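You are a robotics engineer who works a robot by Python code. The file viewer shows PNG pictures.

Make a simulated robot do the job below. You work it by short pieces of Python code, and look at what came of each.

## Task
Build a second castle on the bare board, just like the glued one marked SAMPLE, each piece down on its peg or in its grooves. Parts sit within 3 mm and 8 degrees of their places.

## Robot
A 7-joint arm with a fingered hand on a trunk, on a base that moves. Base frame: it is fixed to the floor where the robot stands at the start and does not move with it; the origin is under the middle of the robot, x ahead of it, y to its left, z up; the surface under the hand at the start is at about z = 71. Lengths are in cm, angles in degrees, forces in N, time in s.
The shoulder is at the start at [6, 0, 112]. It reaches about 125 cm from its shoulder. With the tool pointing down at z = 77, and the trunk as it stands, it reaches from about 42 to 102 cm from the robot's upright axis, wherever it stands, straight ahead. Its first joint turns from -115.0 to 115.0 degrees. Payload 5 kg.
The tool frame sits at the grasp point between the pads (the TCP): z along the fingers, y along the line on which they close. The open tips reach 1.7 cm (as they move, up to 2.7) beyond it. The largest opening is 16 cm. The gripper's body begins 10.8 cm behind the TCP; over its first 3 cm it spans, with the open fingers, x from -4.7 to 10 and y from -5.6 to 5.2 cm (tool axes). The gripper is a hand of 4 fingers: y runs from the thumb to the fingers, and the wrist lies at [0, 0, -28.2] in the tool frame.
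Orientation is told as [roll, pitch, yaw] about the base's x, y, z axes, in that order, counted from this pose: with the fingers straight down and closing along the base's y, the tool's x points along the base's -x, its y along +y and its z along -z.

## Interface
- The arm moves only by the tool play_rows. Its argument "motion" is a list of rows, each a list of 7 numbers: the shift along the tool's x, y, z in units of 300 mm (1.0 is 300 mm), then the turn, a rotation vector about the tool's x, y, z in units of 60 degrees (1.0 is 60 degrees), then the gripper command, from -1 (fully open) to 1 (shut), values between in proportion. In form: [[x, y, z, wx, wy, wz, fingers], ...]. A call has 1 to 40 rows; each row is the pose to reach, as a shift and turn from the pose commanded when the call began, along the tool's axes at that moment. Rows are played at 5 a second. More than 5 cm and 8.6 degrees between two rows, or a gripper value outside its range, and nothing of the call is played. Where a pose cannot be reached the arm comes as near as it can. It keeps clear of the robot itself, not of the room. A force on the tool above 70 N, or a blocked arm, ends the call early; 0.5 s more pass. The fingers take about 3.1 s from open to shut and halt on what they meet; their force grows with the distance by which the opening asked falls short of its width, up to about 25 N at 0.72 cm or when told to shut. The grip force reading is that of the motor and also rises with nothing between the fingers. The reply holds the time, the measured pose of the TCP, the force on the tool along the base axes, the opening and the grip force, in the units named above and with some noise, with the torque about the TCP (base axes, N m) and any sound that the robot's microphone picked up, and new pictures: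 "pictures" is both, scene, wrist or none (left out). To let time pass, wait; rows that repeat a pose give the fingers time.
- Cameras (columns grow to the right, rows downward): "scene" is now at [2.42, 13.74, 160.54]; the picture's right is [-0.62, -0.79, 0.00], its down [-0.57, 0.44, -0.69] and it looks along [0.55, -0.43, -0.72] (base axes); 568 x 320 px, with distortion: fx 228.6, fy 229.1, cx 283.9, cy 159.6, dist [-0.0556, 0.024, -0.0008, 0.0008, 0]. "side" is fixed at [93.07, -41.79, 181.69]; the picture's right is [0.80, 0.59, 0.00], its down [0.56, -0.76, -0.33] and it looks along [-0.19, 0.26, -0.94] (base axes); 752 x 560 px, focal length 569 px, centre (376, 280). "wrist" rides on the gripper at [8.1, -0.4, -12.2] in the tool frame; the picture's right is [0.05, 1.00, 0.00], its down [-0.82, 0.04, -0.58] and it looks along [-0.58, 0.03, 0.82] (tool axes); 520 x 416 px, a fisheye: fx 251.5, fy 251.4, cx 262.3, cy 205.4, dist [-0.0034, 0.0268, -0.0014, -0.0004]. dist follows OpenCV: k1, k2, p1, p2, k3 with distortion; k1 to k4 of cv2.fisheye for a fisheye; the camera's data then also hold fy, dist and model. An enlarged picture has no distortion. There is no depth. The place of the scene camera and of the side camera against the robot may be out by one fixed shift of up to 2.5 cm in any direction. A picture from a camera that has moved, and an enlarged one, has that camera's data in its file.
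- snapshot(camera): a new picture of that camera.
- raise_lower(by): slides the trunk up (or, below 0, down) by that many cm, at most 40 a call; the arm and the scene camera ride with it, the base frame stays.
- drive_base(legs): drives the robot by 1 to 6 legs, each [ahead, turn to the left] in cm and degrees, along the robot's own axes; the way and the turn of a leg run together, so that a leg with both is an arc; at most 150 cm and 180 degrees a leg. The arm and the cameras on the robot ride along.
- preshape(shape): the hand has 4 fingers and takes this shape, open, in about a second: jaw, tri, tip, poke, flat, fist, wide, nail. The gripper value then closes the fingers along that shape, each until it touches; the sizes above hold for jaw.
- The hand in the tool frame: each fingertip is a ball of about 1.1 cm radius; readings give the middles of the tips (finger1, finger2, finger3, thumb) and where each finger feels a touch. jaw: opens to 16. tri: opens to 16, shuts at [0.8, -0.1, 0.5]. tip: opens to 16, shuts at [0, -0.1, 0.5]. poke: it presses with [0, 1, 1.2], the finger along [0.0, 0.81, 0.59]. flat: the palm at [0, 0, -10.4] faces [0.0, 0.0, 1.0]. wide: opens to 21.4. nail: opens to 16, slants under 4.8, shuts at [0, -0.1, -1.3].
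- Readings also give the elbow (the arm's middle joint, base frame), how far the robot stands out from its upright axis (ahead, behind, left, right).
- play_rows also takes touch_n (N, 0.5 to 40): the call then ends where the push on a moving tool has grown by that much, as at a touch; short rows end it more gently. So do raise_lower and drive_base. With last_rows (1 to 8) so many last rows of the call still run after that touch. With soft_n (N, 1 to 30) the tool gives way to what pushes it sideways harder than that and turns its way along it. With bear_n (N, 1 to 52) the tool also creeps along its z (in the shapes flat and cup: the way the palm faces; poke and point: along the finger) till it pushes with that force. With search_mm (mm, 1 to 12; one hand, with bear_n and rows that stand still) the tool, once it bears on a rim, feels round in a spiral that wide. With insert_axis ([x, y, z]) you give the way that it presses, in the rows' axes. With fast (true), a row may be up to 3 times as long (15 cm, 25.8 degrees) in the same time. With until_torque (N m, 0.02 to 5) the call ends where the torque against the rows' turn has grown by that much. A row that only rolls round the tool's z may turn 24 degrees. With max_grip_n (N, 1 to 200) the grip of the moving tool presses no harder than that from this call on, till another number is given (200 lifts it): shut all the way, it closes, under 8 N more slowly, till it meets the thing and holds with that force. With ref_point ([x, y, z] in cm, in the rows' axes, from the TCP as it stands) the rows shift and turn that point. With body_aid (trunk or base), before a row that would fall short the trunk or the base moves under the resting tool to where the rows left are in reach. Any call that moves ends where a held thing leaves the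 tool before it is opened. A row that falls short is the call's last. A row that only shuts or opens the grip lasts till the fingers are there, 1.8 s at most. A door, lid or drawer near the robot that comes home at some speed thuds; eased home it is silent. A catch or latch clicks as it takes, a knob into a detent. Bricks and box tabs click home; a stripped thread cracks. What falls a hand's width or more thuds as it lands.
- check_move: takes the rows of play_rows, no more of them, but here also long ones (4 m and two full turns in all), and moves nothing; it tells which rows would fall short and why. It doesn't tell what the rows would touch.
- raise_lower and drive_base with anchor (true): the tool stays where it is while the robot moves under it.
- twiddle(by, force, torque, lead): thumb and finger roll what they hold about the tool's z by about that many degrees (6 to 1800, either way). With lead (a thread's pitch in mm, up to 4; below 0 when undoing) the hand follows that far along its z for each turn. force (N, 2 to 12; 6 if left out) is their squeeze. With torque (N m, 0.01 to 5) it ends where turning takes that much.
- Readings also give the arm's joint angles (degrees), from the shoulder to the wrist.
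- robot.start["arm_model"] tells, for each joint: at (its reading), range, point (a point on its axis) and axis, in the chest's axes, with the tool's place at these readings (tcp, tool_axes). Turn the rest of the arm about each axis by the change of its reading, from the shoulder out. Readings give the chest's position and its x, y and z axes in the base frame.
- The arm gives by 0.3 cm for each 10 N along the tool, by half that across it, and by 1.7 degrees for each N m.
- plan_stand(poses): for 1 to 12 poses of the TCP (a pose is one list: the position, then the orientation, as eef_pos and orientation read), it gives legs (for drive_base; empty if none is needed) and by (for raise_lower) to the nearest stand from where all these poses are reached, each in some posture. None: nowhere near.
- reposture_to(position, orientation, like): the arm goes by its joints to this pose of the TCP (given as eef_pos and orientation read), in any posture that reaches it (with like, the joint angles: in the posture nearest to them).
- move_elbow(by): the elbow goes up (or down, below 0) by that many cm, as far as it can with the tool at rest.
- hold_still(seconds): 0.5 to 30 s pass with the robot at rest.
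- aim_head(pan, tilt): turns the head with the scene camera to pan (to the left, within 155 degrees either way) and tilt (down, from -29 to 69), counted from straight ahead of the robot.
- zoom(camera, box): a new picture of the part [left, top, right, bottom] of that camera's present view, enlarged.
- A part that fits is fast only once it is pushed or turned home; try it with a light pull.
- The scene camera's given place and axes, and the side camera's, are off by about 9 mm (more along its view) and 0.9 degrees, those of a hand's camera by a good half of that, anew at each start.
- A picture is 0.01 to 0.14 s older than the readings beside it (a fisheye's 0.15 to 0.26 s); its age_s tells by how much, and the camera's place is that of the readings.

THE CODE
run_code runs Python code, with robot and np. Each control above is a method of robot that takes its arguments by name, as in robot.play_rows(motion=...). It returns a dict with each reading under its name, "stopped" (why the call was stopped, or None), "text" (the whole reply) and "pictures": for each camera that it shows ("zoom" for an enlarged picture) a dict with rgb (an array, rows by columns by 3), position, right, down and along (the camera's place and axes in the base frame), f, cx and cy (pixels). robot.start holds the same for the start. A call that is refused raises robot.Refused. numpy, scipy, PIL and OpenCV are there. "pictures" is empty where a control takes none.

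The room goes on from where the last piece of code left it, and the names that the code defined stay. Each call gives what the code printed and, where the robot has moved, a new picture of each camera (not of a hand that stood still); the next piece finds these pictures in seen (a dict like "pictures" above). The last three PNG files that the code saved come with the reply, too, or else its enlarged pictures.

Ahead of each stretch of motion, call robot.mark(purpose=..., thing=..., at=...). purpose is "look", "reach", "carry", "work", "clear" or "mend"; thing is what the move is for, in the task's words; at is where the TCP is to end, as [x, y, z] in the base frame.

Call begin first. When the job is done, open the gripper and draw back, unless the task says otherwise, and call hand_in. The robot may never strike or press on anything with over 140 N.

Request:
begin()

```text
The code runs in /workdir/runs/start0.
t: 0.0
eef_pos: [69.83, -17.93, 98.07]
orientation: [0.1, 0.0, 0.1]
force: [-0.8, 0.5, -1.0]
moment: [0.01, 0.01, -0.01]
width: 15.98
grasp_force: 0.1
shape: jaw
fingertips: [[2.99, 9.0, 0.76], [0.06, 8.94, 0.69], [-3.01, 8.98, 0.71], [-0.03, -9.16, 0.35]]
joint angles: [32.4, 31.5, 22.1, 101.1, -14.7, 50.2, -93.7]
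elbow: [31.97, -14.62, 152.44]
trunk travel left (down, up): [-47.5, 51.5]
robot x, y, heading: [0.11, 0.05, -0.2]
stands out: [75.3, 31.0, 35.0, 35.0]
chest position: [-0.03, 0.05, 112.03]
chest axes: [[1.0, 0.0, -0.0001], [0.0, 1.0, 0.0], [0.0001, 0.0, 1.0]]
head pan, tilt: [-38.0, 46.0]
at 0 s; pictures: scene, wrist, side
```

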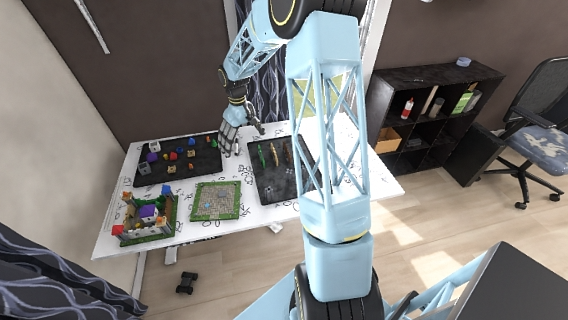

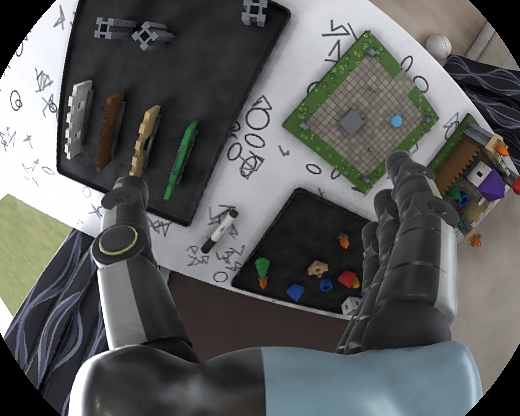

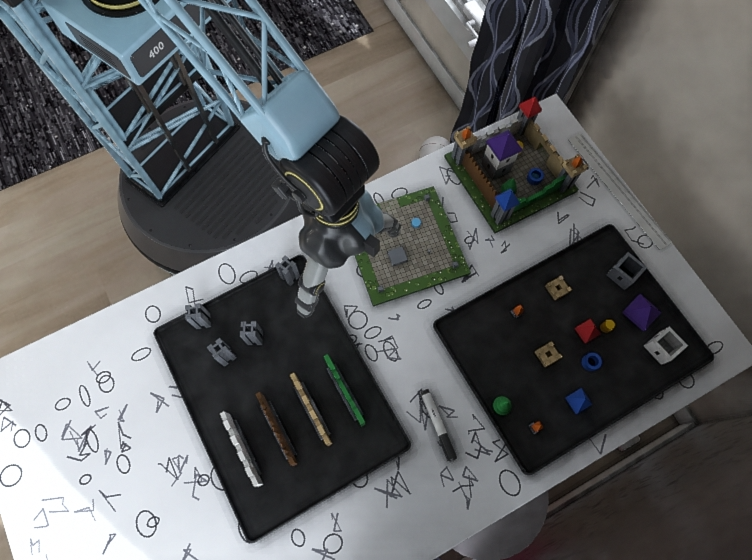

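```python
import numpy as np, cv2
from PIL import Image
print(robot.start.keys())
for k,v in robot.start['pictures'].items():
    print(k,{a:b for a,b in v.items() if a!='rgb'})
print(robot.start['arm_model'])
Z={}
def zoom(name,cam,box):
    r=robot.zoom(camera=cam,box=box)
    p=r['pictures']['zoom']; Z[name]=p
    Image.fromarray(p['rgb']).save(name+'.png')
    print(name,p['rgb'].shape,{a:b for a,b in p.items() if a!='rgb'})
    return p
zoom('s_sample','side',[435,85,605,240])
zoom('s_board','side',[340,175,490,315])
zoom('s_tray','side',[425,215,725,485])
```

```text
dict_keys(['stopped', 'text', 't', 'eef_pos', 'orientation', 'force', 'moment', 'width', 'grasp_force', 'shape', 'fingertips', 'joint angles', 'elbow', 'trunk travel left (down, up)', 'robot x, y, heading', 'stands out', 'chest position', 'chest axes', 'head pan, tilt', 'pictures', 'arm_model'])
scene {'position': array([  2.42,  13.74, 160.54]), 'right': array([-0.6163, -0.7875,  0.    ]), 'down': array([-0.5667,  0.4435, -0.6944]), 'along': array([ 0.5468, -0.4279, -0.7196]), 'f': 228.6, 'cx': 283.9, 'cy': 159.6, 'fy': 229.1, 'dist': array([-0.0556,  0.024 , -0.0008,  0.0008,  0.    ]), 'model': 'radial', 'age_s': 0.039}
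wrist {'position': array([ 61.73, -18.45, 110.46]), 'right': array([-0.0517,  0.9987,  0.0022]), 'down': array([0.8152, 0.0409, 0.5777]), 'along': array([ 0.5768,  0.0317, -0.8163]), 'f': 251.5, 'cx': 262.3, 'cy': 205.4, 'fy': 251.4, 'dist': array([-0.0034,  0.0268, -0.0014, -0.0004]), 'model': 'fisheye', 'age_s': 0.247}
side {'position': array([ 93.07, -41.79, 181.69]), 'right': array([0.8048, 0.5935, 0.    ]), 'down': array([ 0.5608, -0.7605, -0.3273]), 'along': array([-0.1943,  0.2634, -0.9449]), 'f': 568.9, 'cx': 376.0, 'cy': 280.0, 'age_s': 0.026}
{'at': [32.36, 31.47, 22.09, 101.13, -14.73, 50.24, -93.72], 'range': [[-112.0, 112.0], [-18.0, 155.0], [-147.0, 147.0], [2.0, 147.0], [-164.0, 164.0], [-115.0, 115.0], [-172.0, 172.0]], 'point': [[5.99, 0.0, -9.99], [5.99, 0.0, 0.01], [12.59, -4.18, 12.78], [31.75, -14.4, 40.5], [45.66, -16.4, 34.29], [69.71, -17.95, 14.26], [69.72, -17.94, 7.26]], 'axis': [[0.0001, 0.0, -1.0], [0.5352, 0.8447, 0.0], [0.4409, -0.2794, 0.853], [0.225, 0.9544, 0.1963], [0.7675, -0.0495, -0.6392], [0.0649, 0.9979, 0.0007], [0.0006, 0.0007, -1.0]], 'slides': [False, False, False, False, False, False, False], 'tcp': [69.73, -17.93, -13.91], 'tool_axes': [[-1.0, 0.0001, -0.0006], [0.0001, 1.0, 0.0007], [0.0006, 0.0007, -1.0]]}
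s_sample (560, 752, 3) {'position': array([ 93.07, -41.79, 181.69]), 'right': array([0.8048, 0.5935, 0.    ]), 'down': array([ 0.5608, -0.7605, -0.3273]), 'along': array([-0.1943,  0.2634, -0.9449]), 'f': 2055.3, 'cx': -144.3, 'cy': 704.5, 'age_s': 0.026}
s_board (560, 752, 3) {'position': array([ 93.07, -41.79, 181.69]), 'right': array([0.8048, 0.5935, 0.    ]), 'down': array([ 0.5608, -0.7605, -0.3273]), 'along': array([-0.1943,  0.2634, -0.9449]), 'f': 2275.5, 'cx': 220.0, 'cy': 420.0, 'age_s': 0.026}
s_tray (560, 752, 3) {'position': array([ 93.07, -41.79, 181.69]), 'right': array([0.8048, 0.5935, 0.    ]), 'down': array([ 0.5608, -0.7605, -0.3273]), 'along': array([-0.1943,  0.2634, -0.9449]), 'f': 1179.9, 'cx': -27.9, 'cy': 134.8, 'age_s': 0.026}
at 0 s; pictures: s_sample.png, s_board.png, s_tray.png
```

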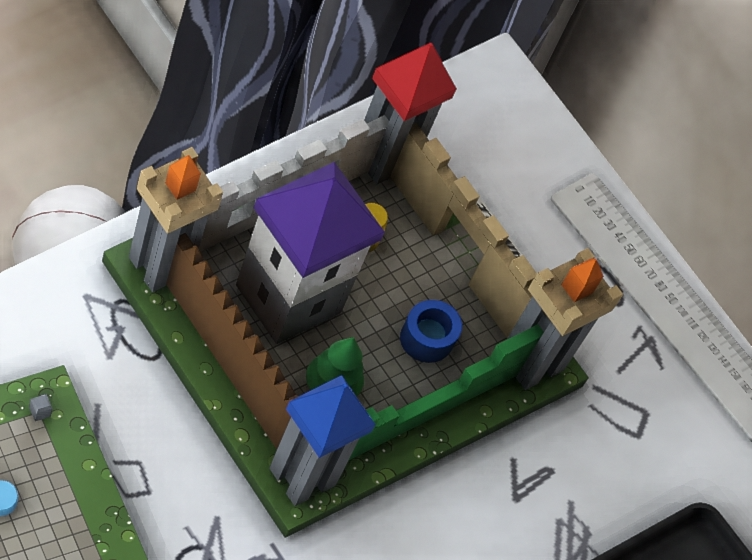

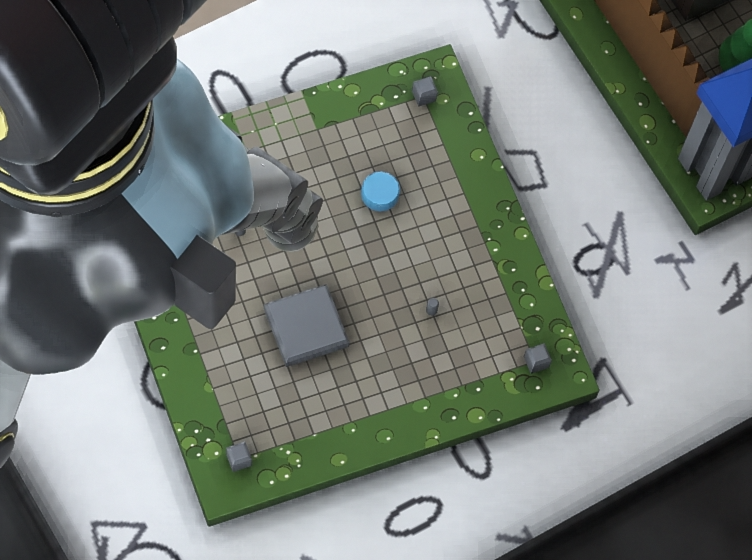

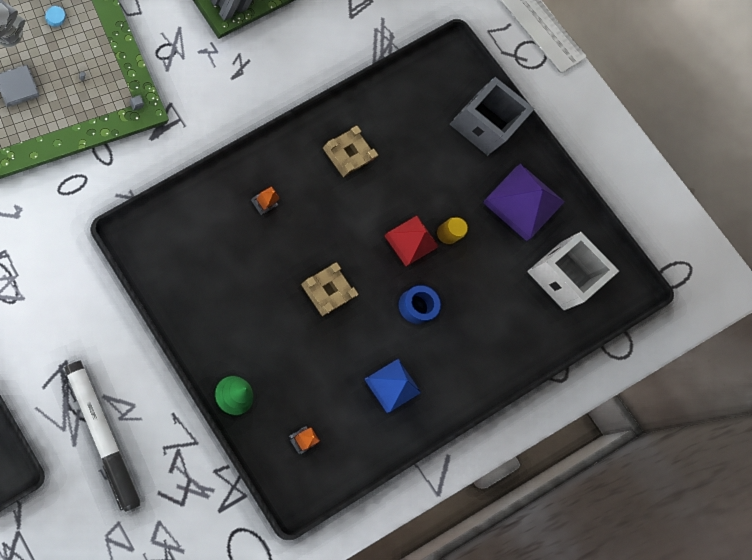

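```python
zoom('s_towers','side',[170,245,320,380])
zoom('s_walls','side',[200,340,390,500])
zoom('h_sample','scene',[100,175,195,255])
```

```text
s_towers (560, 752, 3) {'position': array([ 93.07, -41.79, 181.69]), 'right': array([0.8048, 0.5935, 0.    ]), 'down': array([ 0.5608, -0.7605, -0.3273]), 'along': array([-0.1943,  0.2634, -0.9449]), 'f': 2359.8, 'cx': 919.4, 'cy': 145.2, 'age_s': 0.026}
s_walls (560, 752, 3) {'position': array([ 93.07, -41.79, 181.69]), 'right': array([0.8048, 0.5935, 0.    ]), 'down': array([ 0.5608, -0.7605, -0.3273]), 'along': array([-0.1943,  0.2634, -0.9449]), 'f': 1991.1, 'cx': 659.5, 'cy': -210.0, 'age_s': 0.026}
h_sample (319, 568, 3) {'position': array([  2.42,  13.74, 160.54]), 'right': array([-0.6163, -0.7875,  0.    ]), 'down': array([-0.5667,  0.4435, -0.6944]), 'along': array([ 0.5468, -0.4279, -0.7196]), 'f': 879.3, 'cx': 822.1, 'cy': -59.9, 'age_s': 0.039}
at 0 s; pictures: s_towers.png, s_walls.png, h_sample.png
```

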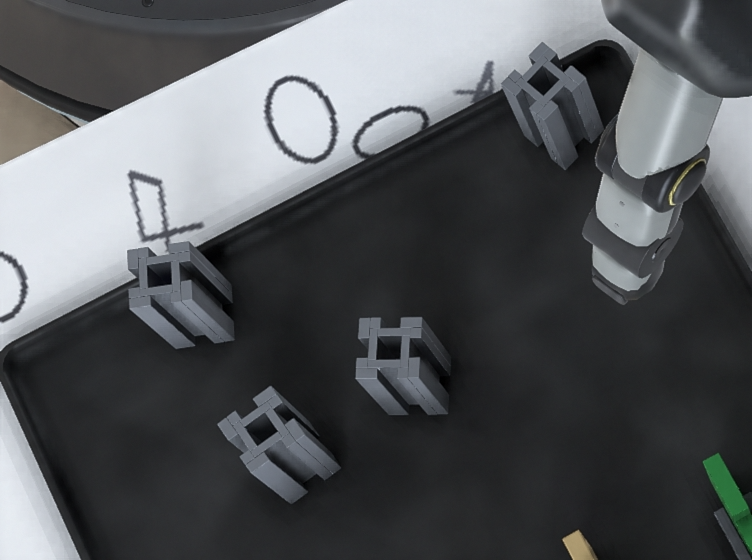

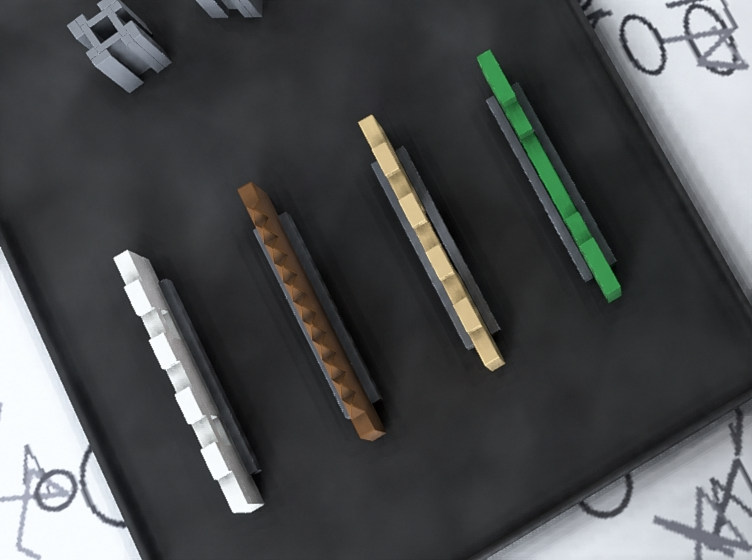

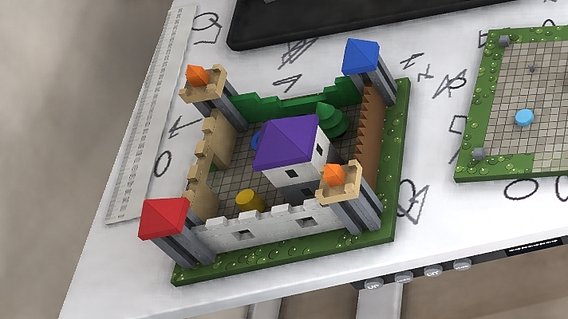

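```python
zoom('h_board','scene',[175,170,265,230])
zoom('h_tray','scene',[128,125,228,195])
zoom('h_walls','scene',[240,130,320,210])
```

```text
h_board (319, 568, 3) {'position': array([  2.42,  13.74, 160.54]), 'right': array([-0.6163, -0.7875,  0.    ]), 'down': array([-0.5667,  0.4435, -0.6944]), 'along': array([ 0.5468, -0.4279, -0.7196]), 'f': 1193.4, 'cx': 622.5, 'cy': -54.4, 'age_s': 0.039}
h_tray (319, 568, 3) {'position': array([  2.42,  13.74, 160.54]), 'right': array([-0.6163, -0.7875,  0.    ]), 'down': array([-0.5667,  0.4435, -0.6944]), 'along': array([ 0.5468, -0.4279, -0.7196]), 'f': 1019.7, 'cx': 765.2, 'cy': 157.2, 'age_s': 0.039}
h_walls (319, 568, 3) {'position': array([  2.42,  13.74, 160.54]), 'right': array([-0.6163, -0.7875,  0.    ]), 'down': array([-0.5667,  0.4435, -0.6944]), 'along': array([ 0.5468, -0.4279, -0.7196]), 'f': 909.7, 'cx': 299.8, 'cy': 117.9, 'age_s': 0.039}
at 0 s; pictures: h_board.png, h_tray.png, h_walls.png
```

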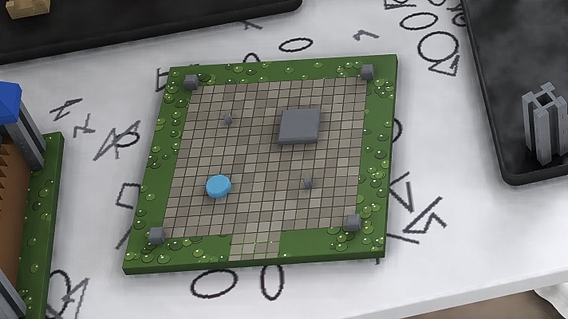

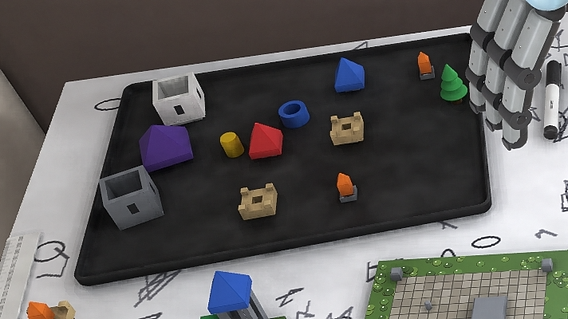

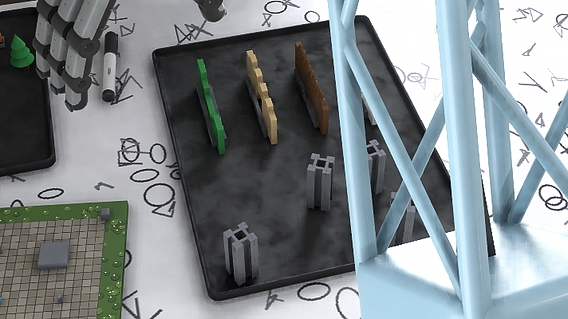

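```python
zoom('s_sample2','side',[445,90,565,180])
zoom('s_sample3','side',[475,145,595,235])
p=zoom('h_sample2','scene',[108,183,185,250])
Image.fromarray(p['rgb']).resize((1420,798),Image.LANCZOS).save('h_sample2.png')
```

```text
s_sample2 (560, 752, 3) {'position': array([ 93.07, -41.79, 181.69]), 'right': array([0.8048, 0.5935, 0.    ]), 'down': array([ 0.5608, -0.7605, -0.3273]), 'along': array([-0.1943,  0.2634, -0.9449]), 'f': 3539.7, 'cx': -426.7, 'cy': 1182.2, 'age_s': 0.026}
s_sample3 (560, 752, 3) {'position': array([ 93.07, -41.79, 181.69]), 'right': array([0.8048, 0.5935, 0.    ]), 'down': array([ 0.5608, -0.7605, -0.3273]), 'along': array([-0.1943,  0.2634, -0.9449]), 'f': 3539.7, 'cx': -613.3, 'cy': 840.0, 'age_s': 0.026}
h_sample2 (319, 568, 3) {'position': array([  2.42,  13.74, 160.54]), 'right': array([-0.6163, -0.7875,  0.    ]), 'down': array([-0.5667,  0.4435, -0.6944]), 'along': array([ 0.5468, -0.4279, -0.7196]), 'f': 1049.2, 'cx': 930.2, 'cy': -108.8, 'age_s': 0.039}
at 0 s; pictures: s_sample2.png, s_sample3.png, h_sample2.png
```

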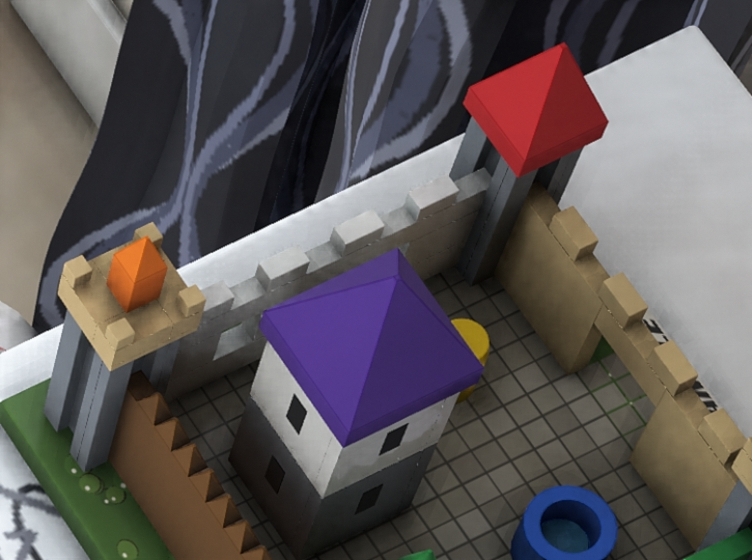

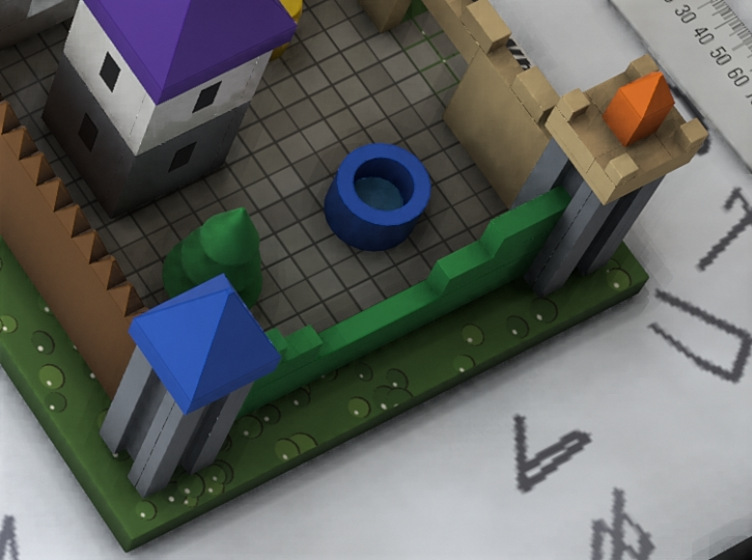

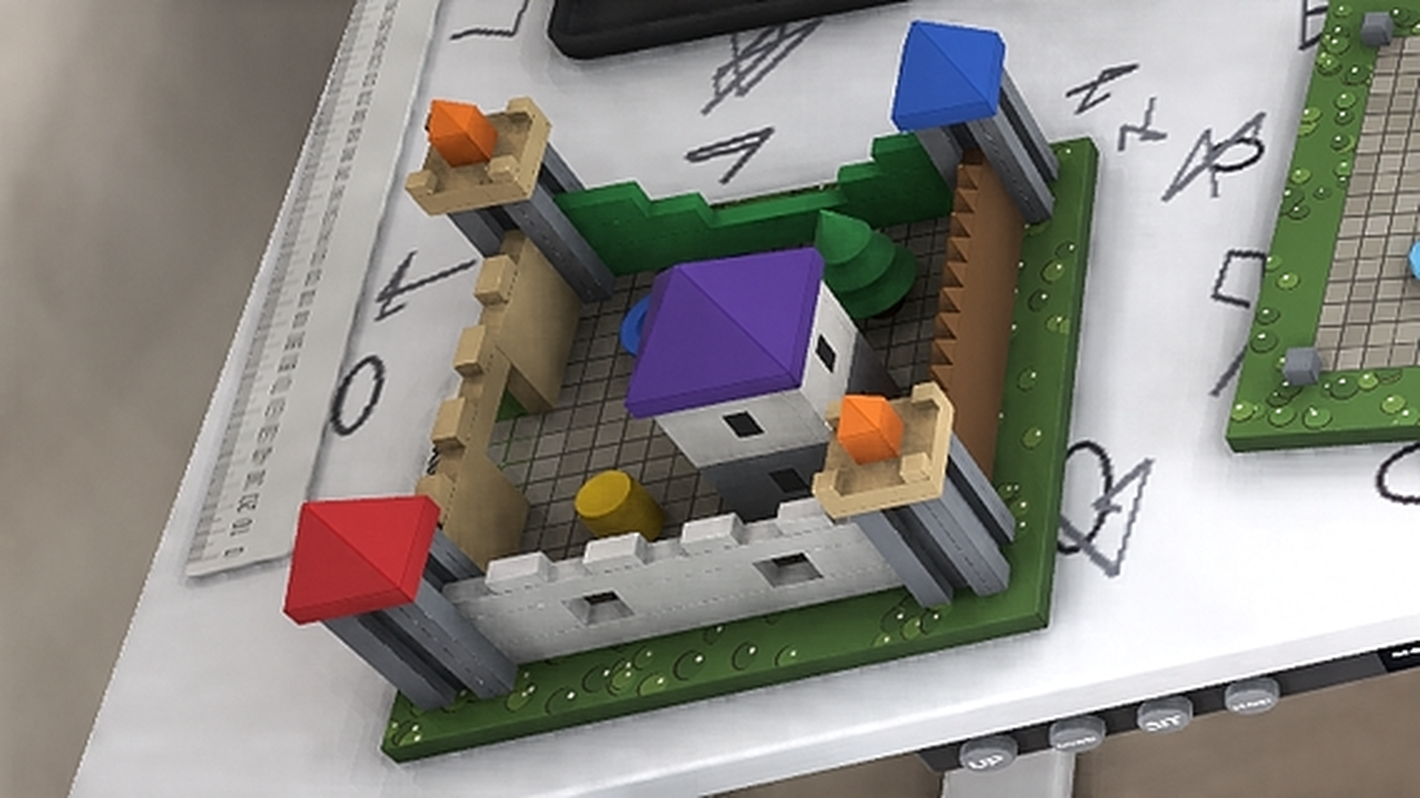

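```python
zoom('w0_board','wrist',[275,20,445,195])
zoom('w0_towers','wrist',[80,0,280,70])
zoom('w0_walls','wrist',[50,70,215,205])
```

```text
w0_board (520, 520, 3) {'position': array([ 61.73, -18.45, 110.46]), 'right': array([-0.0517,  0.9987,  0.0022]), 'down': array([0.8152, 0.0409, 0.5777]), 'along': array([ 0.5768,  0.0317, -0.8163]), 'f': 473.6, 'cx': -18.0, 'cy': 539.4, 'age_s': 0.247}
w0_towers (520, 520, 3) {'position': array([ 61.73, -18.45, 110.46]), 'right': array([-0.0517,  0.9987,  0.0022]), 'down': array([0.8152, 0.0409, 0.5777]), 'along': array([ 0.5768,  0.0317, -0.8163]), 'f': 405.4, 'cx': 483.1, 'cy': 653.3, 'age_s': 0.247}
w0_walls (520, 520, 3) {'position': array([ 61.73, -18.45, 110.46]), 'right': array([-0.0517,  0.9987,  0.0022]), 'down': array([0.8152, 0.0409, 0.5777]), 'along': array([ 0.5768,  0.0317, -0.8163]), 'f': 485.4, 'cx': 612.1, 'cy': 455.5, 'age_s': 0.247}
at 0 s; pictures: w0_board.png, w0_towers.png, w0_walls.png
```

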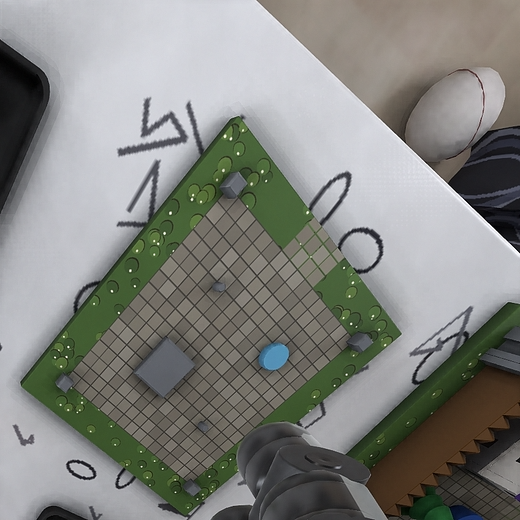

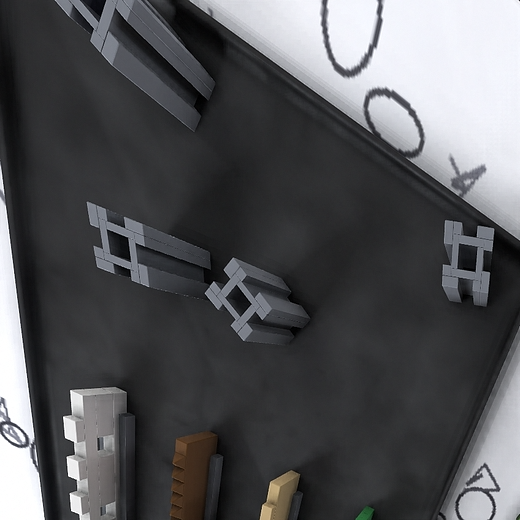

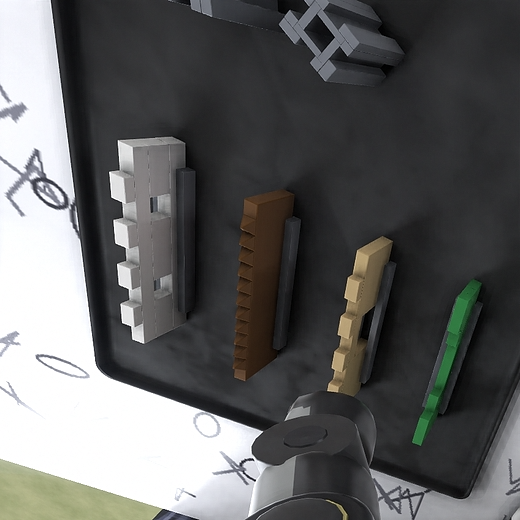

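```python
for i in range(5):
    r=robot.snapshot(camera='wrist')
    p=r['pictures']['wrist']
    print({k:v for k,v in r.items() if k not in('pictures','text')}, p['position'],p['right'],p['down'],p['along'])
print(r['text'])
r=robot.check_move(motion=[[0,0,0.5,0,0,0,0]])
print(r)
print([a for a in dir(robot) if not a.startswith('_')])
```

```text
{'stopped': None, 'taken': ''} [ 61.73 -18.45 110.46] [-0.0517  0.9987  0.0022] [0.8152 0.0409 0.5777] [ 0.5768  0.0317 -0.8163]
{'stopped': None, 'taken': ''} [ 61.73 -18.45 110.46] [-0.0517  0.9987  0.0022] [0.8152 0.0409 0.5777] [ 0.5768  0.0317 -0.8163]
{'stopped': None, 'taken': ''} [ 61.73 -18.45 110.46] [-0.0517  0.9987  0.0022] [0.8152 0.0409 0.5777] [ 0.5768  0.0317 -0.8163]
{'stopped': None, 'taken': ''} [ 61.73 -18.45 110.46] [-0.0517  0.9987  0.0022] [0.8152 0.0409 0.5777] [ 0.5768  0.0317 -0.8163]
{'stopped': None, 'taken': ''} [ 61.73 -18.45 110.46] [-0.0517  0.9987  0.0022] [0.8152 0.0409 0.5777] [ 0.5768  0.0317 -0.8163]
taken
{'stopped': None, 'text': 'every row is in reach\nfingertips at the last pose, as now bent (base frame): [[66.7, -8.9, 82.4], [69.7, -8.9, 82.4], [72.7, -8.9, 82.4], [69.7, -27.1, 82.7]]', 'every row is in reach': '', 'fingertips at the last pose, as now bent (base frame)': [[66.7, -8.9, 82.4], [69.7, -8.9, 82.4], [72.7, -8.9, 82.4], [69.7, -27.1, 82.7]], 'pictures': {}}
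['Refused', 'start']
at 0 s; pictures: scene, wrist, side
```

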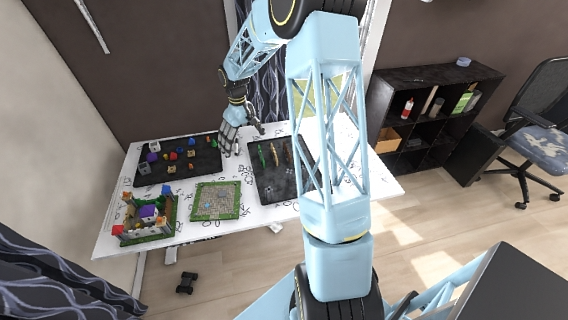

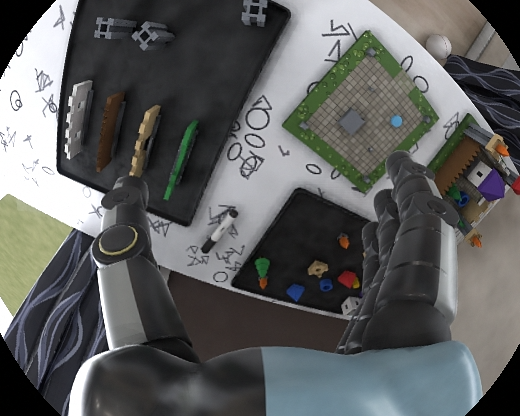

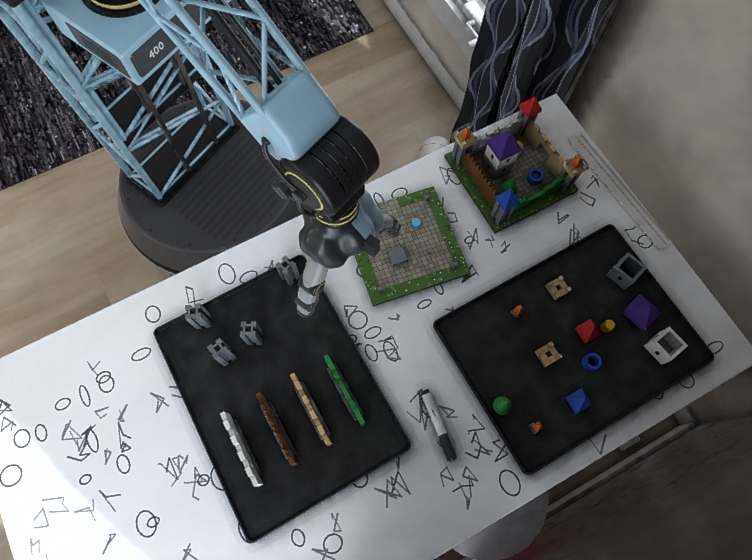

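```python
lib = r'''
import numpy as np, cv2
from PIL import Image, ImageDraw
from scipy.spatial.transform import Rotation as Rot
from scipy.optimize import least_squares
R0=np.array([[-1,0,0],[0,1,0],[0,0,-1.]])
def ori2R(o): return Rot.from_euler('xyz',o,degrees=True).as_matrix()@R0
def R2ori(R): return Rot.from_matrix(R@R0.T).as_euler('xyz',degrees=True)
def camR(p):
    M=np.array([p['right'],p['down'],p['along']],float).T
    u,s,vt=np.linalg.svd(M); return u@vt
def cpose(p,d=None):
    R=camR(p); t=np.array(p['position'],float)
    if d is not None:
        t=t+R@np.array(d[:3]); R=R@Rot.from_rotvec(np.radians(d[3:6])).as_matrix()
    return R,t
def projc(p,Xc):
    Xc=np.atleast_2d(Xc); m=p.get('model')
    if m=='fisheye':
        r=np.hypot(Xc[:,0],Xc[:,1]); th=np.arctan2(r,Xc[:,2]); k=p['dist']
        td=th*(1+k[0]*th**2+k[1]*th**4+k[2]*th**6+k[3]*th**8); s=td/np.maximum(r,1e-9)
        x=Xc[:,0]*s; y=Xc[:,1]*s
    else:
        x=Xc[:,0]/Xc[:,2]; y=Xc[:,1]/Xc[:,2]
        if m=='radial':
            k1,k2,p1,p2,k3=p['dist']; r2=x*x+y*y; c=1+k1*r2+k2*r2*r2+k3*r2**3
            x,y=x*c+2*p1*x*y+p2*(r2+2*x*x), y*c+p1*(r2+2*y*y)+2*p2*x*y
    return np.stack([p['f']*x+p['cx'],p.get('fy',p['f'])*y+p['cy']],1)
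def unprojc(p,uv):
    uv=np.atleast_2d(np.array(uv,float)); m=p.get('model')
    x=(uv[:,0]-p['cx'])/p['f']; y=(uv[:,1]-p['cy'])/p.get('fy',p['f'])
    if m=='fisheye':
        td=np.hypot(x,y); th=td.copy(); k=p['dist']
        for _ in range(20): th=td/(1+k[0]*th**2+k[1]*th**4+k[2]*th**6+k[3]*th**8)
        s=np.sin(th)/np.maximum(td,1e-9); return np.stack([x*s,y*s,np.cos(th)],1)
    if m=='radial':
        q=cv2.undistortPoints(np.stack([x,y],1)[:,None,:],np.eye(3),np.array(p['dist']))[:,0]; x,y=q[:,0],q[:,1]
    v=np.stack([x,y,np.ones_like(x)],1); return v/np.linalg.norm(v,axis=1,keepdims=True)
def pose_of(p):
    if 'R' in p: return p['R'],p['t']
    return cpose(p,CAL.get(p.get('cam')))
CAL={}
def proj(p,X):
    R,t=pose_of(p); return projc(p,(np.atleast_2d(X)-t)@R)
def ray(p,uv):
    R,t=pose_of(p); return t,unprojc(p,uv)@R.T
def onz(p,uv,z):
    t,d=ray(p,uv); return t+d*((z-t[2])/d[:,2:3])
def tri(obs):
    A=np.zeros((3,3)); b=np.zeros(3); L=[]
    for p,uv in obs:
        t,d=ray(p,uv); d=d[0]; M=np.eye(3)-np.outer(d,d); A+=M; b+=M@t; L.append((M,t))
    X=np.linalg.solve(A,b); return X,[round(float(np.linalg.norm(M@(X-t))),3) for M,t in L]
def ortho(p,x0,x1,y0,y1,z,s):
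    # picture: right = -y, down = -x  (as seen by the robot)
    H=int(round((x1-x0)*s)); W=int(round((y1-y0)*s))
    j,i=np.meshgrid(np.arange(W),np.arange(H))
    X=np.stack([x1-i.ravel()/s,y1-j.ravel()/s,np.full(H*W,z)],1)
    R,t=pose_of(p); Xc=(X-t)@R
    uv=projc(p,Xc)
    if p.get('model')!='fisheye': uv[Xc[:,2]<=0]=-1
    uv=(uv-PIXOFF).reshape(H,W,2).astype(np.float32)
    return cv2.remap(p['rgb'],uv[...,0],uv[...,1],cv2.INTER_CUBIC,borderValue=0)
PIXOFF=0.0
'''
open('lib.py','w').write(lib); exec(lib)
def tag(p,cam): p['cam']=cam; return p
for k,p in Z.items(): p['cam']={'s':'side','h':'scene','w':'wrist'}[k[0]]
S0={k:tag(dict(v),k) for k,v in robot.start['pictures'].items()}
for nm,o in {'mxpy':[(Z['s_board'],(451,44)),(Z['h_board'],(122,268)),(Z['w0_board'],(401,333))],
 'pxpy':[(Z['s_board'],(597,391)),(Z['h_board'],(170,67))],
 'pxmy':[(Z['s_board'],(208,520)),(Z['h_board'],(397,55)),(Z['w0_board'],(21,383))],
 'mxmy':[(Z['h_board'],(385,251)),(Z['w0_board'],(236,116))]}.items(): print(nm,tri(o))
ims=[ortho(S0[k],35,105,-55,45,71,6) for k in ('side','scene','wrist')]
Image.fromarray(np.vstack(ims)).save('o.png')
```

```text
mxpy (array([67.7849184 , 15.45421504, 69.73978603]), [0.897, 0.509, 0.687])
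pxpy (array([85.27059168,  3.35708238, 69.33656832]), [0.811, 0.811])
pxmy (array([ 73.38938041, -14.55069868,  69.66331071]), [0.972, 0.6, 0.623])
mxmy (array([56.01921874, -2.16533903, 69.12045161]), [0.226, 0.226])
at 0 s; pictures: o.png
```

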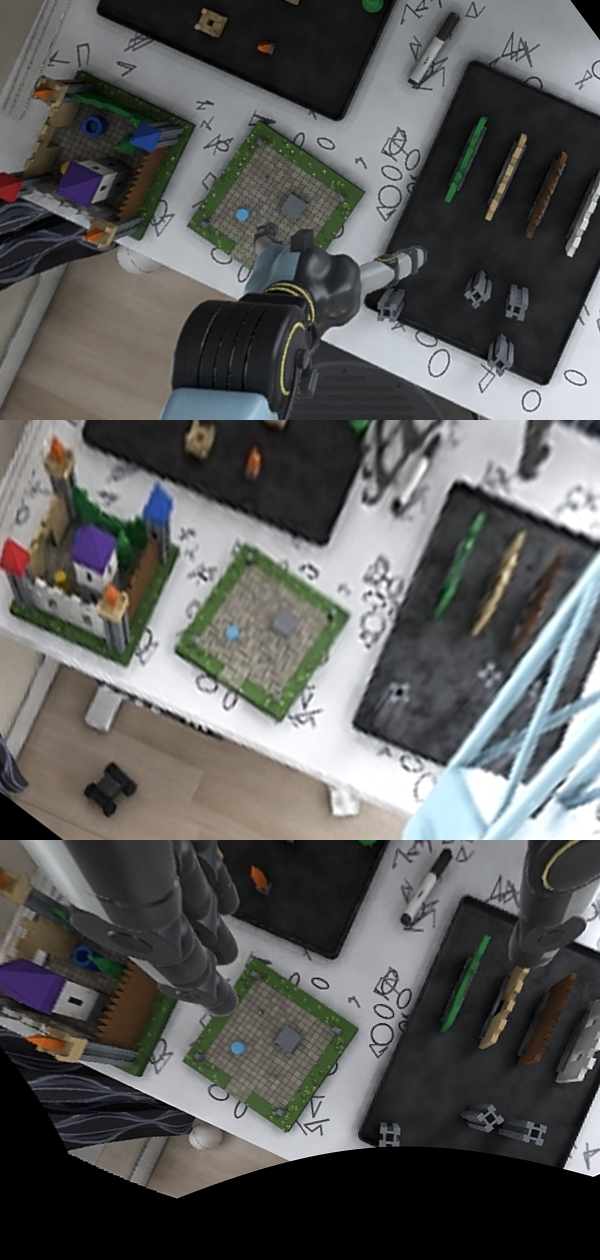

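```python
PIXOFF=0.5
def zm(cam,box):
    r=robot.zoom(camera=cam,box=[float(b) for b in box]); p=dict(r['pictures']['zoom']); p['cam']=cam; return p
import time; t0=time.time()
T0={'side':[],'scene':[],'wrist':[]}
for y in range(70,560,82):
    for x in range(130,752,110):
        if x+125>752: x=752-125
        if y+93>560: y=560-93
        T0['side'].append(zm('side',[x,y,x+125,y+93]))
for y in range(120,250,42):
    for x in range(90,330,75):
        T0['scene'].append(zm('scene',[x,y,x+90,y+50]))
for y in range(0,300,60):
    for x in range(20,460,65):
        try: T0['wrist'].append(zm('wrist',[x,y,x+80,y+75]))
        except Exception as e: print(x,y,e)
print(time.time()-t0,[len(v) for v in T0.values()],[round(p['f']) for p in T0['wrist']],[round(p['f']) for p in T0['scene']])
def mosaic(tiles,x0,x1,y0,y1,z,s):
    H=int(round((x1-x0)*s)); W=int(round((y1-y0)*s))
    j,i=np.meshgrid(np.arange(W),np.arange(H))
    X=np.stack([x1-i.ravel()/s,y1-j.ravel()/s,np.full(H*W,z)],1)
    R,t=pose_of(tiles[0]); Xc=(X-t)@R
    out=np.zeros((H,W,3),np.uint8); best=np.zeros((H,W))
    ok=Xc[:,2]>1; xn=Xc[:,0]/np.maximum(Xc[:,2],1); yn=Xc[:,1]/np.maximum(Xc[:,2],1)
    for p in tiles:
        h,w=p['rgb'].shape[:2]
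        u=(p['f']*xn+p['cx']); v=(p['f']*yn+p['cy'])
        sc=(np.minimum(np.minimum(u,w-u),np.minimum(v,h-v))*ok).reshape(H,W)
        m=sc>np.maximum(best,2)
        if not m.any(): continue
        im=cv2.remap(p['rgb'],(u-.5).reshape(H,W).astype(np.float32),(v-.5).reshape(H,W).astype(np.float32),cv2.INTER_LINEAR)
        m&=im.sum(2)>0
        out[m]=im[m]; best[m]=sc[m]
    return out
for k in T0: Image.fromarray(mosaic(T0[k],40,125,-55,50,70,12)).save('o_%s.png'%k)
```

```text
114.45473623275757 [36, 16, 35] [353, 722, 909, 1049, 946, 767, 348, 597, 938, 1255, 1397, 1293, 1017, 671, 724, 1088, 1405, 1555, 1460, 1167, 806, 782, 1154, 1460, 1599, 1510, 1231, 866, 676, 1033, 1356, 1516, 1414, 1112, 755] [1368, 1414, 1437, 1417, 1365, 1411, 1434, 1415, 1362, 1401, 1426, 1406, 1365, 1372, 1401, 1379]
at 0 s; pictures: o_side.png, o_scene.png, o_wrist.png
```

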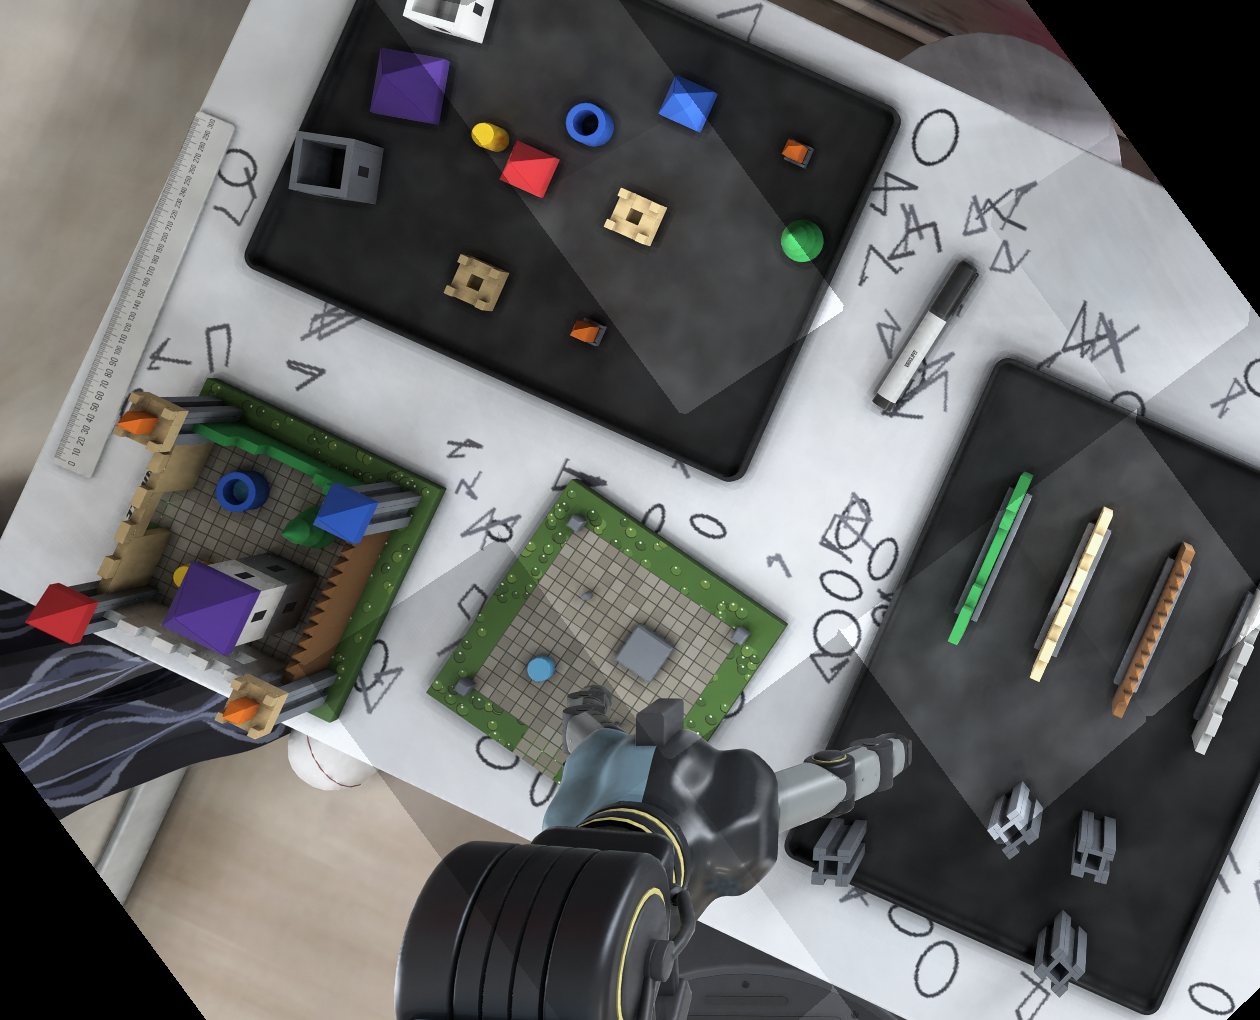

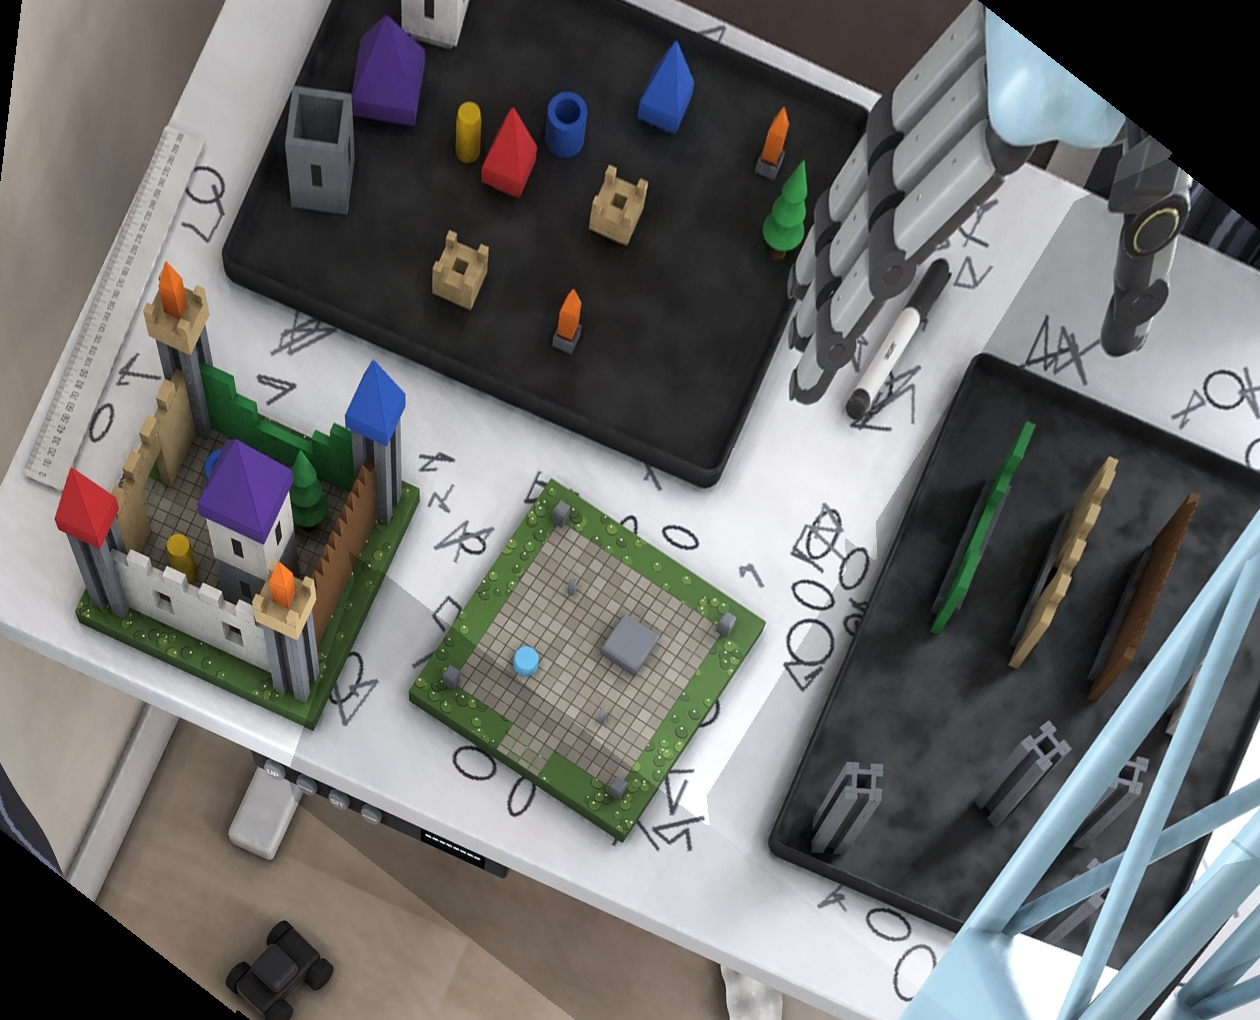

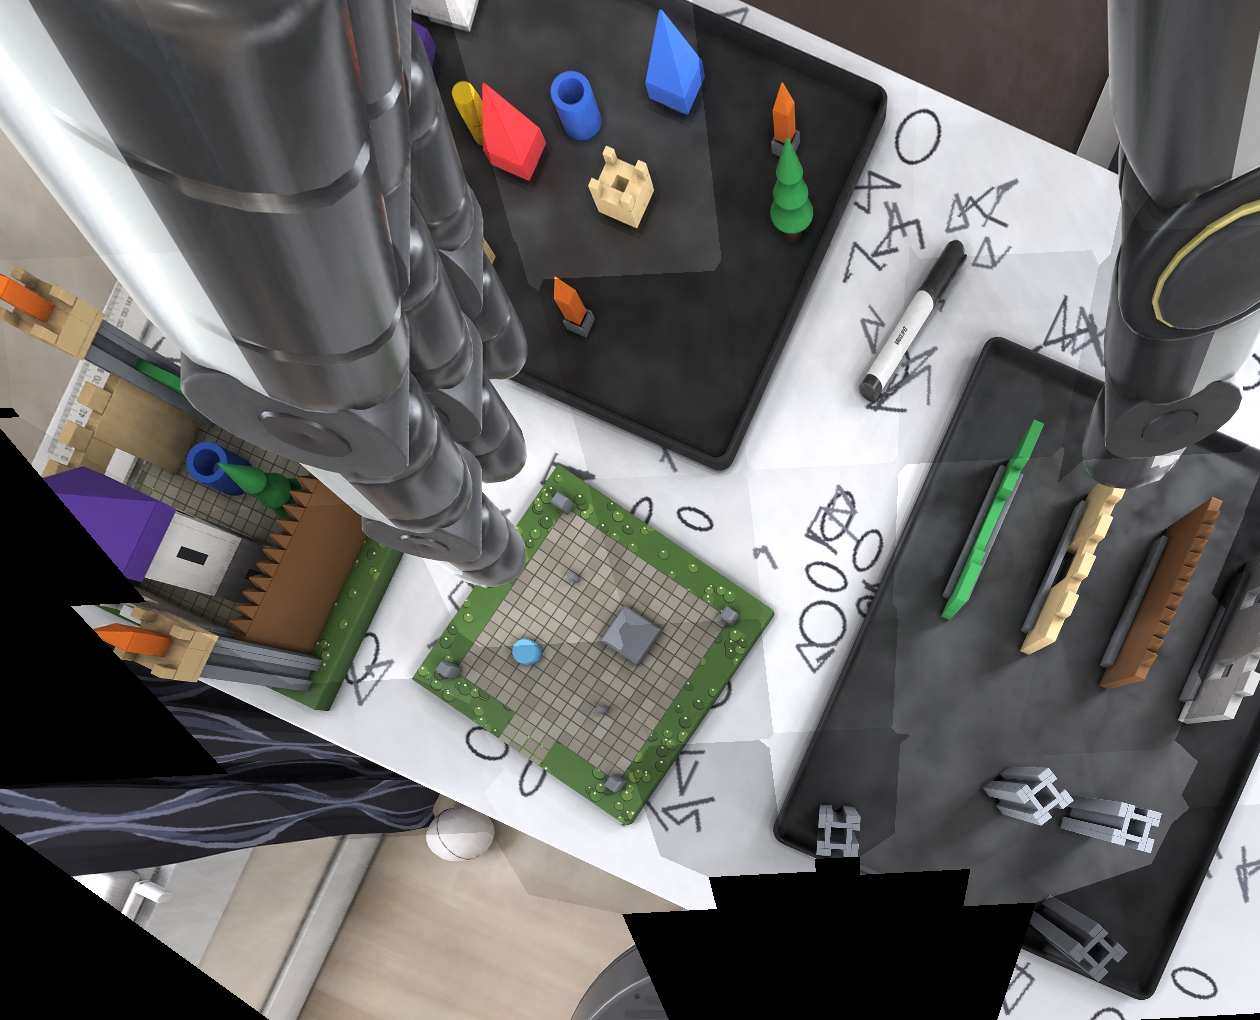

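```python
def prep(im,sig=6):
    g=cv2.cvtColor(im,cv2.COLOR_RGB2GRAY).astype(np.float32); g=np.log(g+20)
    return cv2.GaussianBlur(g,(0,0),0.8)-cv2.GaussianBlur(g,(0,0),sig)
def subpix(m):
    _,mx,_,(j,i)=cv2.minMaxLoc(m)
    if i in(0,m.shape[0]-1) or j in (0,m.shape[1]-1): return 0,j,i
    dj=.5*(m[i,j-1]-m[i,j+1])/(m[i,j-1]-2*m[i,j]+m[i,j+1]); di=.5*(m[i-1,j]-m[i+1,j])/(m[i-1,j]-2*m[i,j]+m[i+1,j])
    return mx,j+dj,i+di
def match(refT,T,X,half=2.0,srch=3.0,s=15,off=(0,0)):
    # ray (camera frame) in T of the patch that refT shows round X
    a=mosaic(refT,X[0]-half,X[0]+half,X[1]-half,X[1]+half,X[2],s)
    h=half+srch; Y=np.array(X,float)+[off[0],off[1],0]
    b=mosaic(T,Y[0]-h,Y[0]+h,Y[1]-h,Y[1]+h,X[2],s)
    if (a.sum(2)==0).mean()>0.01: return None
    m=cv2.matchTemplate(prep(b),prep(a),cv2.TM_CCOEFF_NORMED); sc,j,i=subpix(m)
    P=np.array([Y[0]+srch-i/s,Y[1]+srch-j/s,X[2]])
    R,t=pose_of(T[0]); v=(P-t)@R
    return sc,v/np.linalg.norm(v),P
px=[(935,137),(1000,215),(920,230),(890,190),(878,268),(1010,260),(888,330),(1095,335),(1230,395),(850,525),(840,585),(835,635),(830,665),(778,563),(708,526),(462,447),(467,485),(492,528),(305,374),(330,322),(218,345),(165,355),(235,200),(380,690),(497,755),(910,922),(935,968),(1210,997)]
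FT=[np.array([125-v/12,50-u/12,70.]) for u,v in px]
# feature rays in the side camera's own frame
Rs,ts=pose_of(T0['side'][0]); FR=[((X-ts)@Rs)/np.linalg.norm(X-ts) for X in FT]
OBS=[]  # (feature, view, ray)
VIEW={'side':('side',T0['side'][0]),'scene':('scene',T0['scene'][0]),'w0':('wrist',T0['wrist'][0])}
for i,X in enumerate(FT):
    OBS.append((i,'side',FR[i])); s=''
    for v,T in(('scene',T0['scene']),('w0',T0['wrist'])):
        r=match(T0['side'],T,X,off=(0,1.5))
        if r: 
            s+=' %s %.2f %s'%(v,r[0],np.round(r[2]-X,2)[:2])
            if r[0]>0.7: OBS.append((i,v,r[1]))
    print(i,X.round(1),s)
```

```text
0 [113.6 -27.9  70. ]  scene 0.00 [3.   2.23] w0 0.92 [0.05 1.44]
1 [107.1 -33.3  70. ]  scene 0.62 [-1.44  3.08] w0 0.97 [0.22 1.5 ]
2 [105.8 -26.7  70. ]  scene 0.23 [2.78 1.81] w0 0.96 [0.22 1.4 ]
3 [109.2 -24.2  70. ]  scene 0.21 [-0.96  3.88] w0 0.93 [0.13 1.37]
4 [102.7 -23.2  70. ]  scene 0.20 [1.94 2.92] w0 0.96 [0.26 1.34]
5 [103.3 -34.2  70. ]  scene 0.86 [-1.3   3.04] w0 0.95 [0.34 1.51]
6 [ 97.5 -24.   70. ]  scene 0.34 [-1.2   2.72] w0 0.87 [0.4  1.37]
7 [ 97.1 -41.2  70. ]  scene 0.93 [-1.11  3.12] w0 0.95 [0.49 1.61]
8 [ 92.1 -52.5  70. ]  scene 0.93 [-0.98  3.37] w0 0.39 [ 0.76 -1.33]
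9 [ 81.2 -20.8  70. ]  scene 0.96 [-0.85  2.43] w0 0.97 [0.66 1.24]
10 [ 76.2 -20.   70. ]  scene 0.96 [-0.8   2.33] w0 0.97 [0.74 1.22]
11 [ 72.1 -19.6  70. ]  scene 0.93 [-0.73  2.24] w0 0.91 [0.79 1.2 ]
12 [ 69.6 -19.2  70. ]  scene 0.93 [-0.7   2.19] w0 0.93 [0.83 1.18]
13 [ 78.1 -14.8  70. ]  scene 0.96 [-0.84  2.29] w0 0.98 [0.69 1.14]
14 [81.2 -9.  70. ]  scene 0.97 [-0.93  2.3 ] w0 0.98 [0.62 1.08]
15 [87.8 11.5 70. ]  scene 0.98 [-1.14  2.33] w0 0.19 [-2.86 -1.38]
16 [84.6 11.1 70. ]  scene 0.84 [-1.09  2.28] w0 0.30 [-0.75 -1.31]
17 [81.  9. 70.]  scene 0.96 [-1.04  2.22] w0 0.00 [-1.67  4.5 ]
18 [93.8 24.6 70. ]  scene 0.95 [-1.22  2.45] w0 0.29 [1.6  4.23]
19 [98.2 22.5 70. ]  scene 0.69 [-1.22  2.44] w0 0.00 [-1.93 -1.5 ]
20 [96.2 31.8 70. ]  scene 0.43 [-0.71  0.7 ] w0 0.20 [-2.55  2.66]
21 [95.4 36.2 70. ]  scene 0.96 [-1.26  2.58] w0 0.30 [0.15 0.42]
22 [108.3  30.4  70. ]  scene 0.93 [-1.42  2.66] w0 0.23 [-1.52  3.1 ]
23 [67.5 18.3 70. ]  scene 0.95 [-1.    2.06] w0 0.95 [0.64 0.74]
24 [62.1  8.6 70. ]  scene 0.79 [-0.88  1.92] w0 0.89 [0.78 0.86]
25 [ 48.2 -25.8  70. ]  scene 0.56 [-0.38  1.85] w0 0.16 [1.81 1.97]
26 [ 44.3 -27.9  70. ]  scene 0.80 [-0.3   1.77] w0 0.00 [3.  4.5]
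27 [ 41.9 -50.8  70. ]
at 0 s; pictures: none, as the robot has not moved
```

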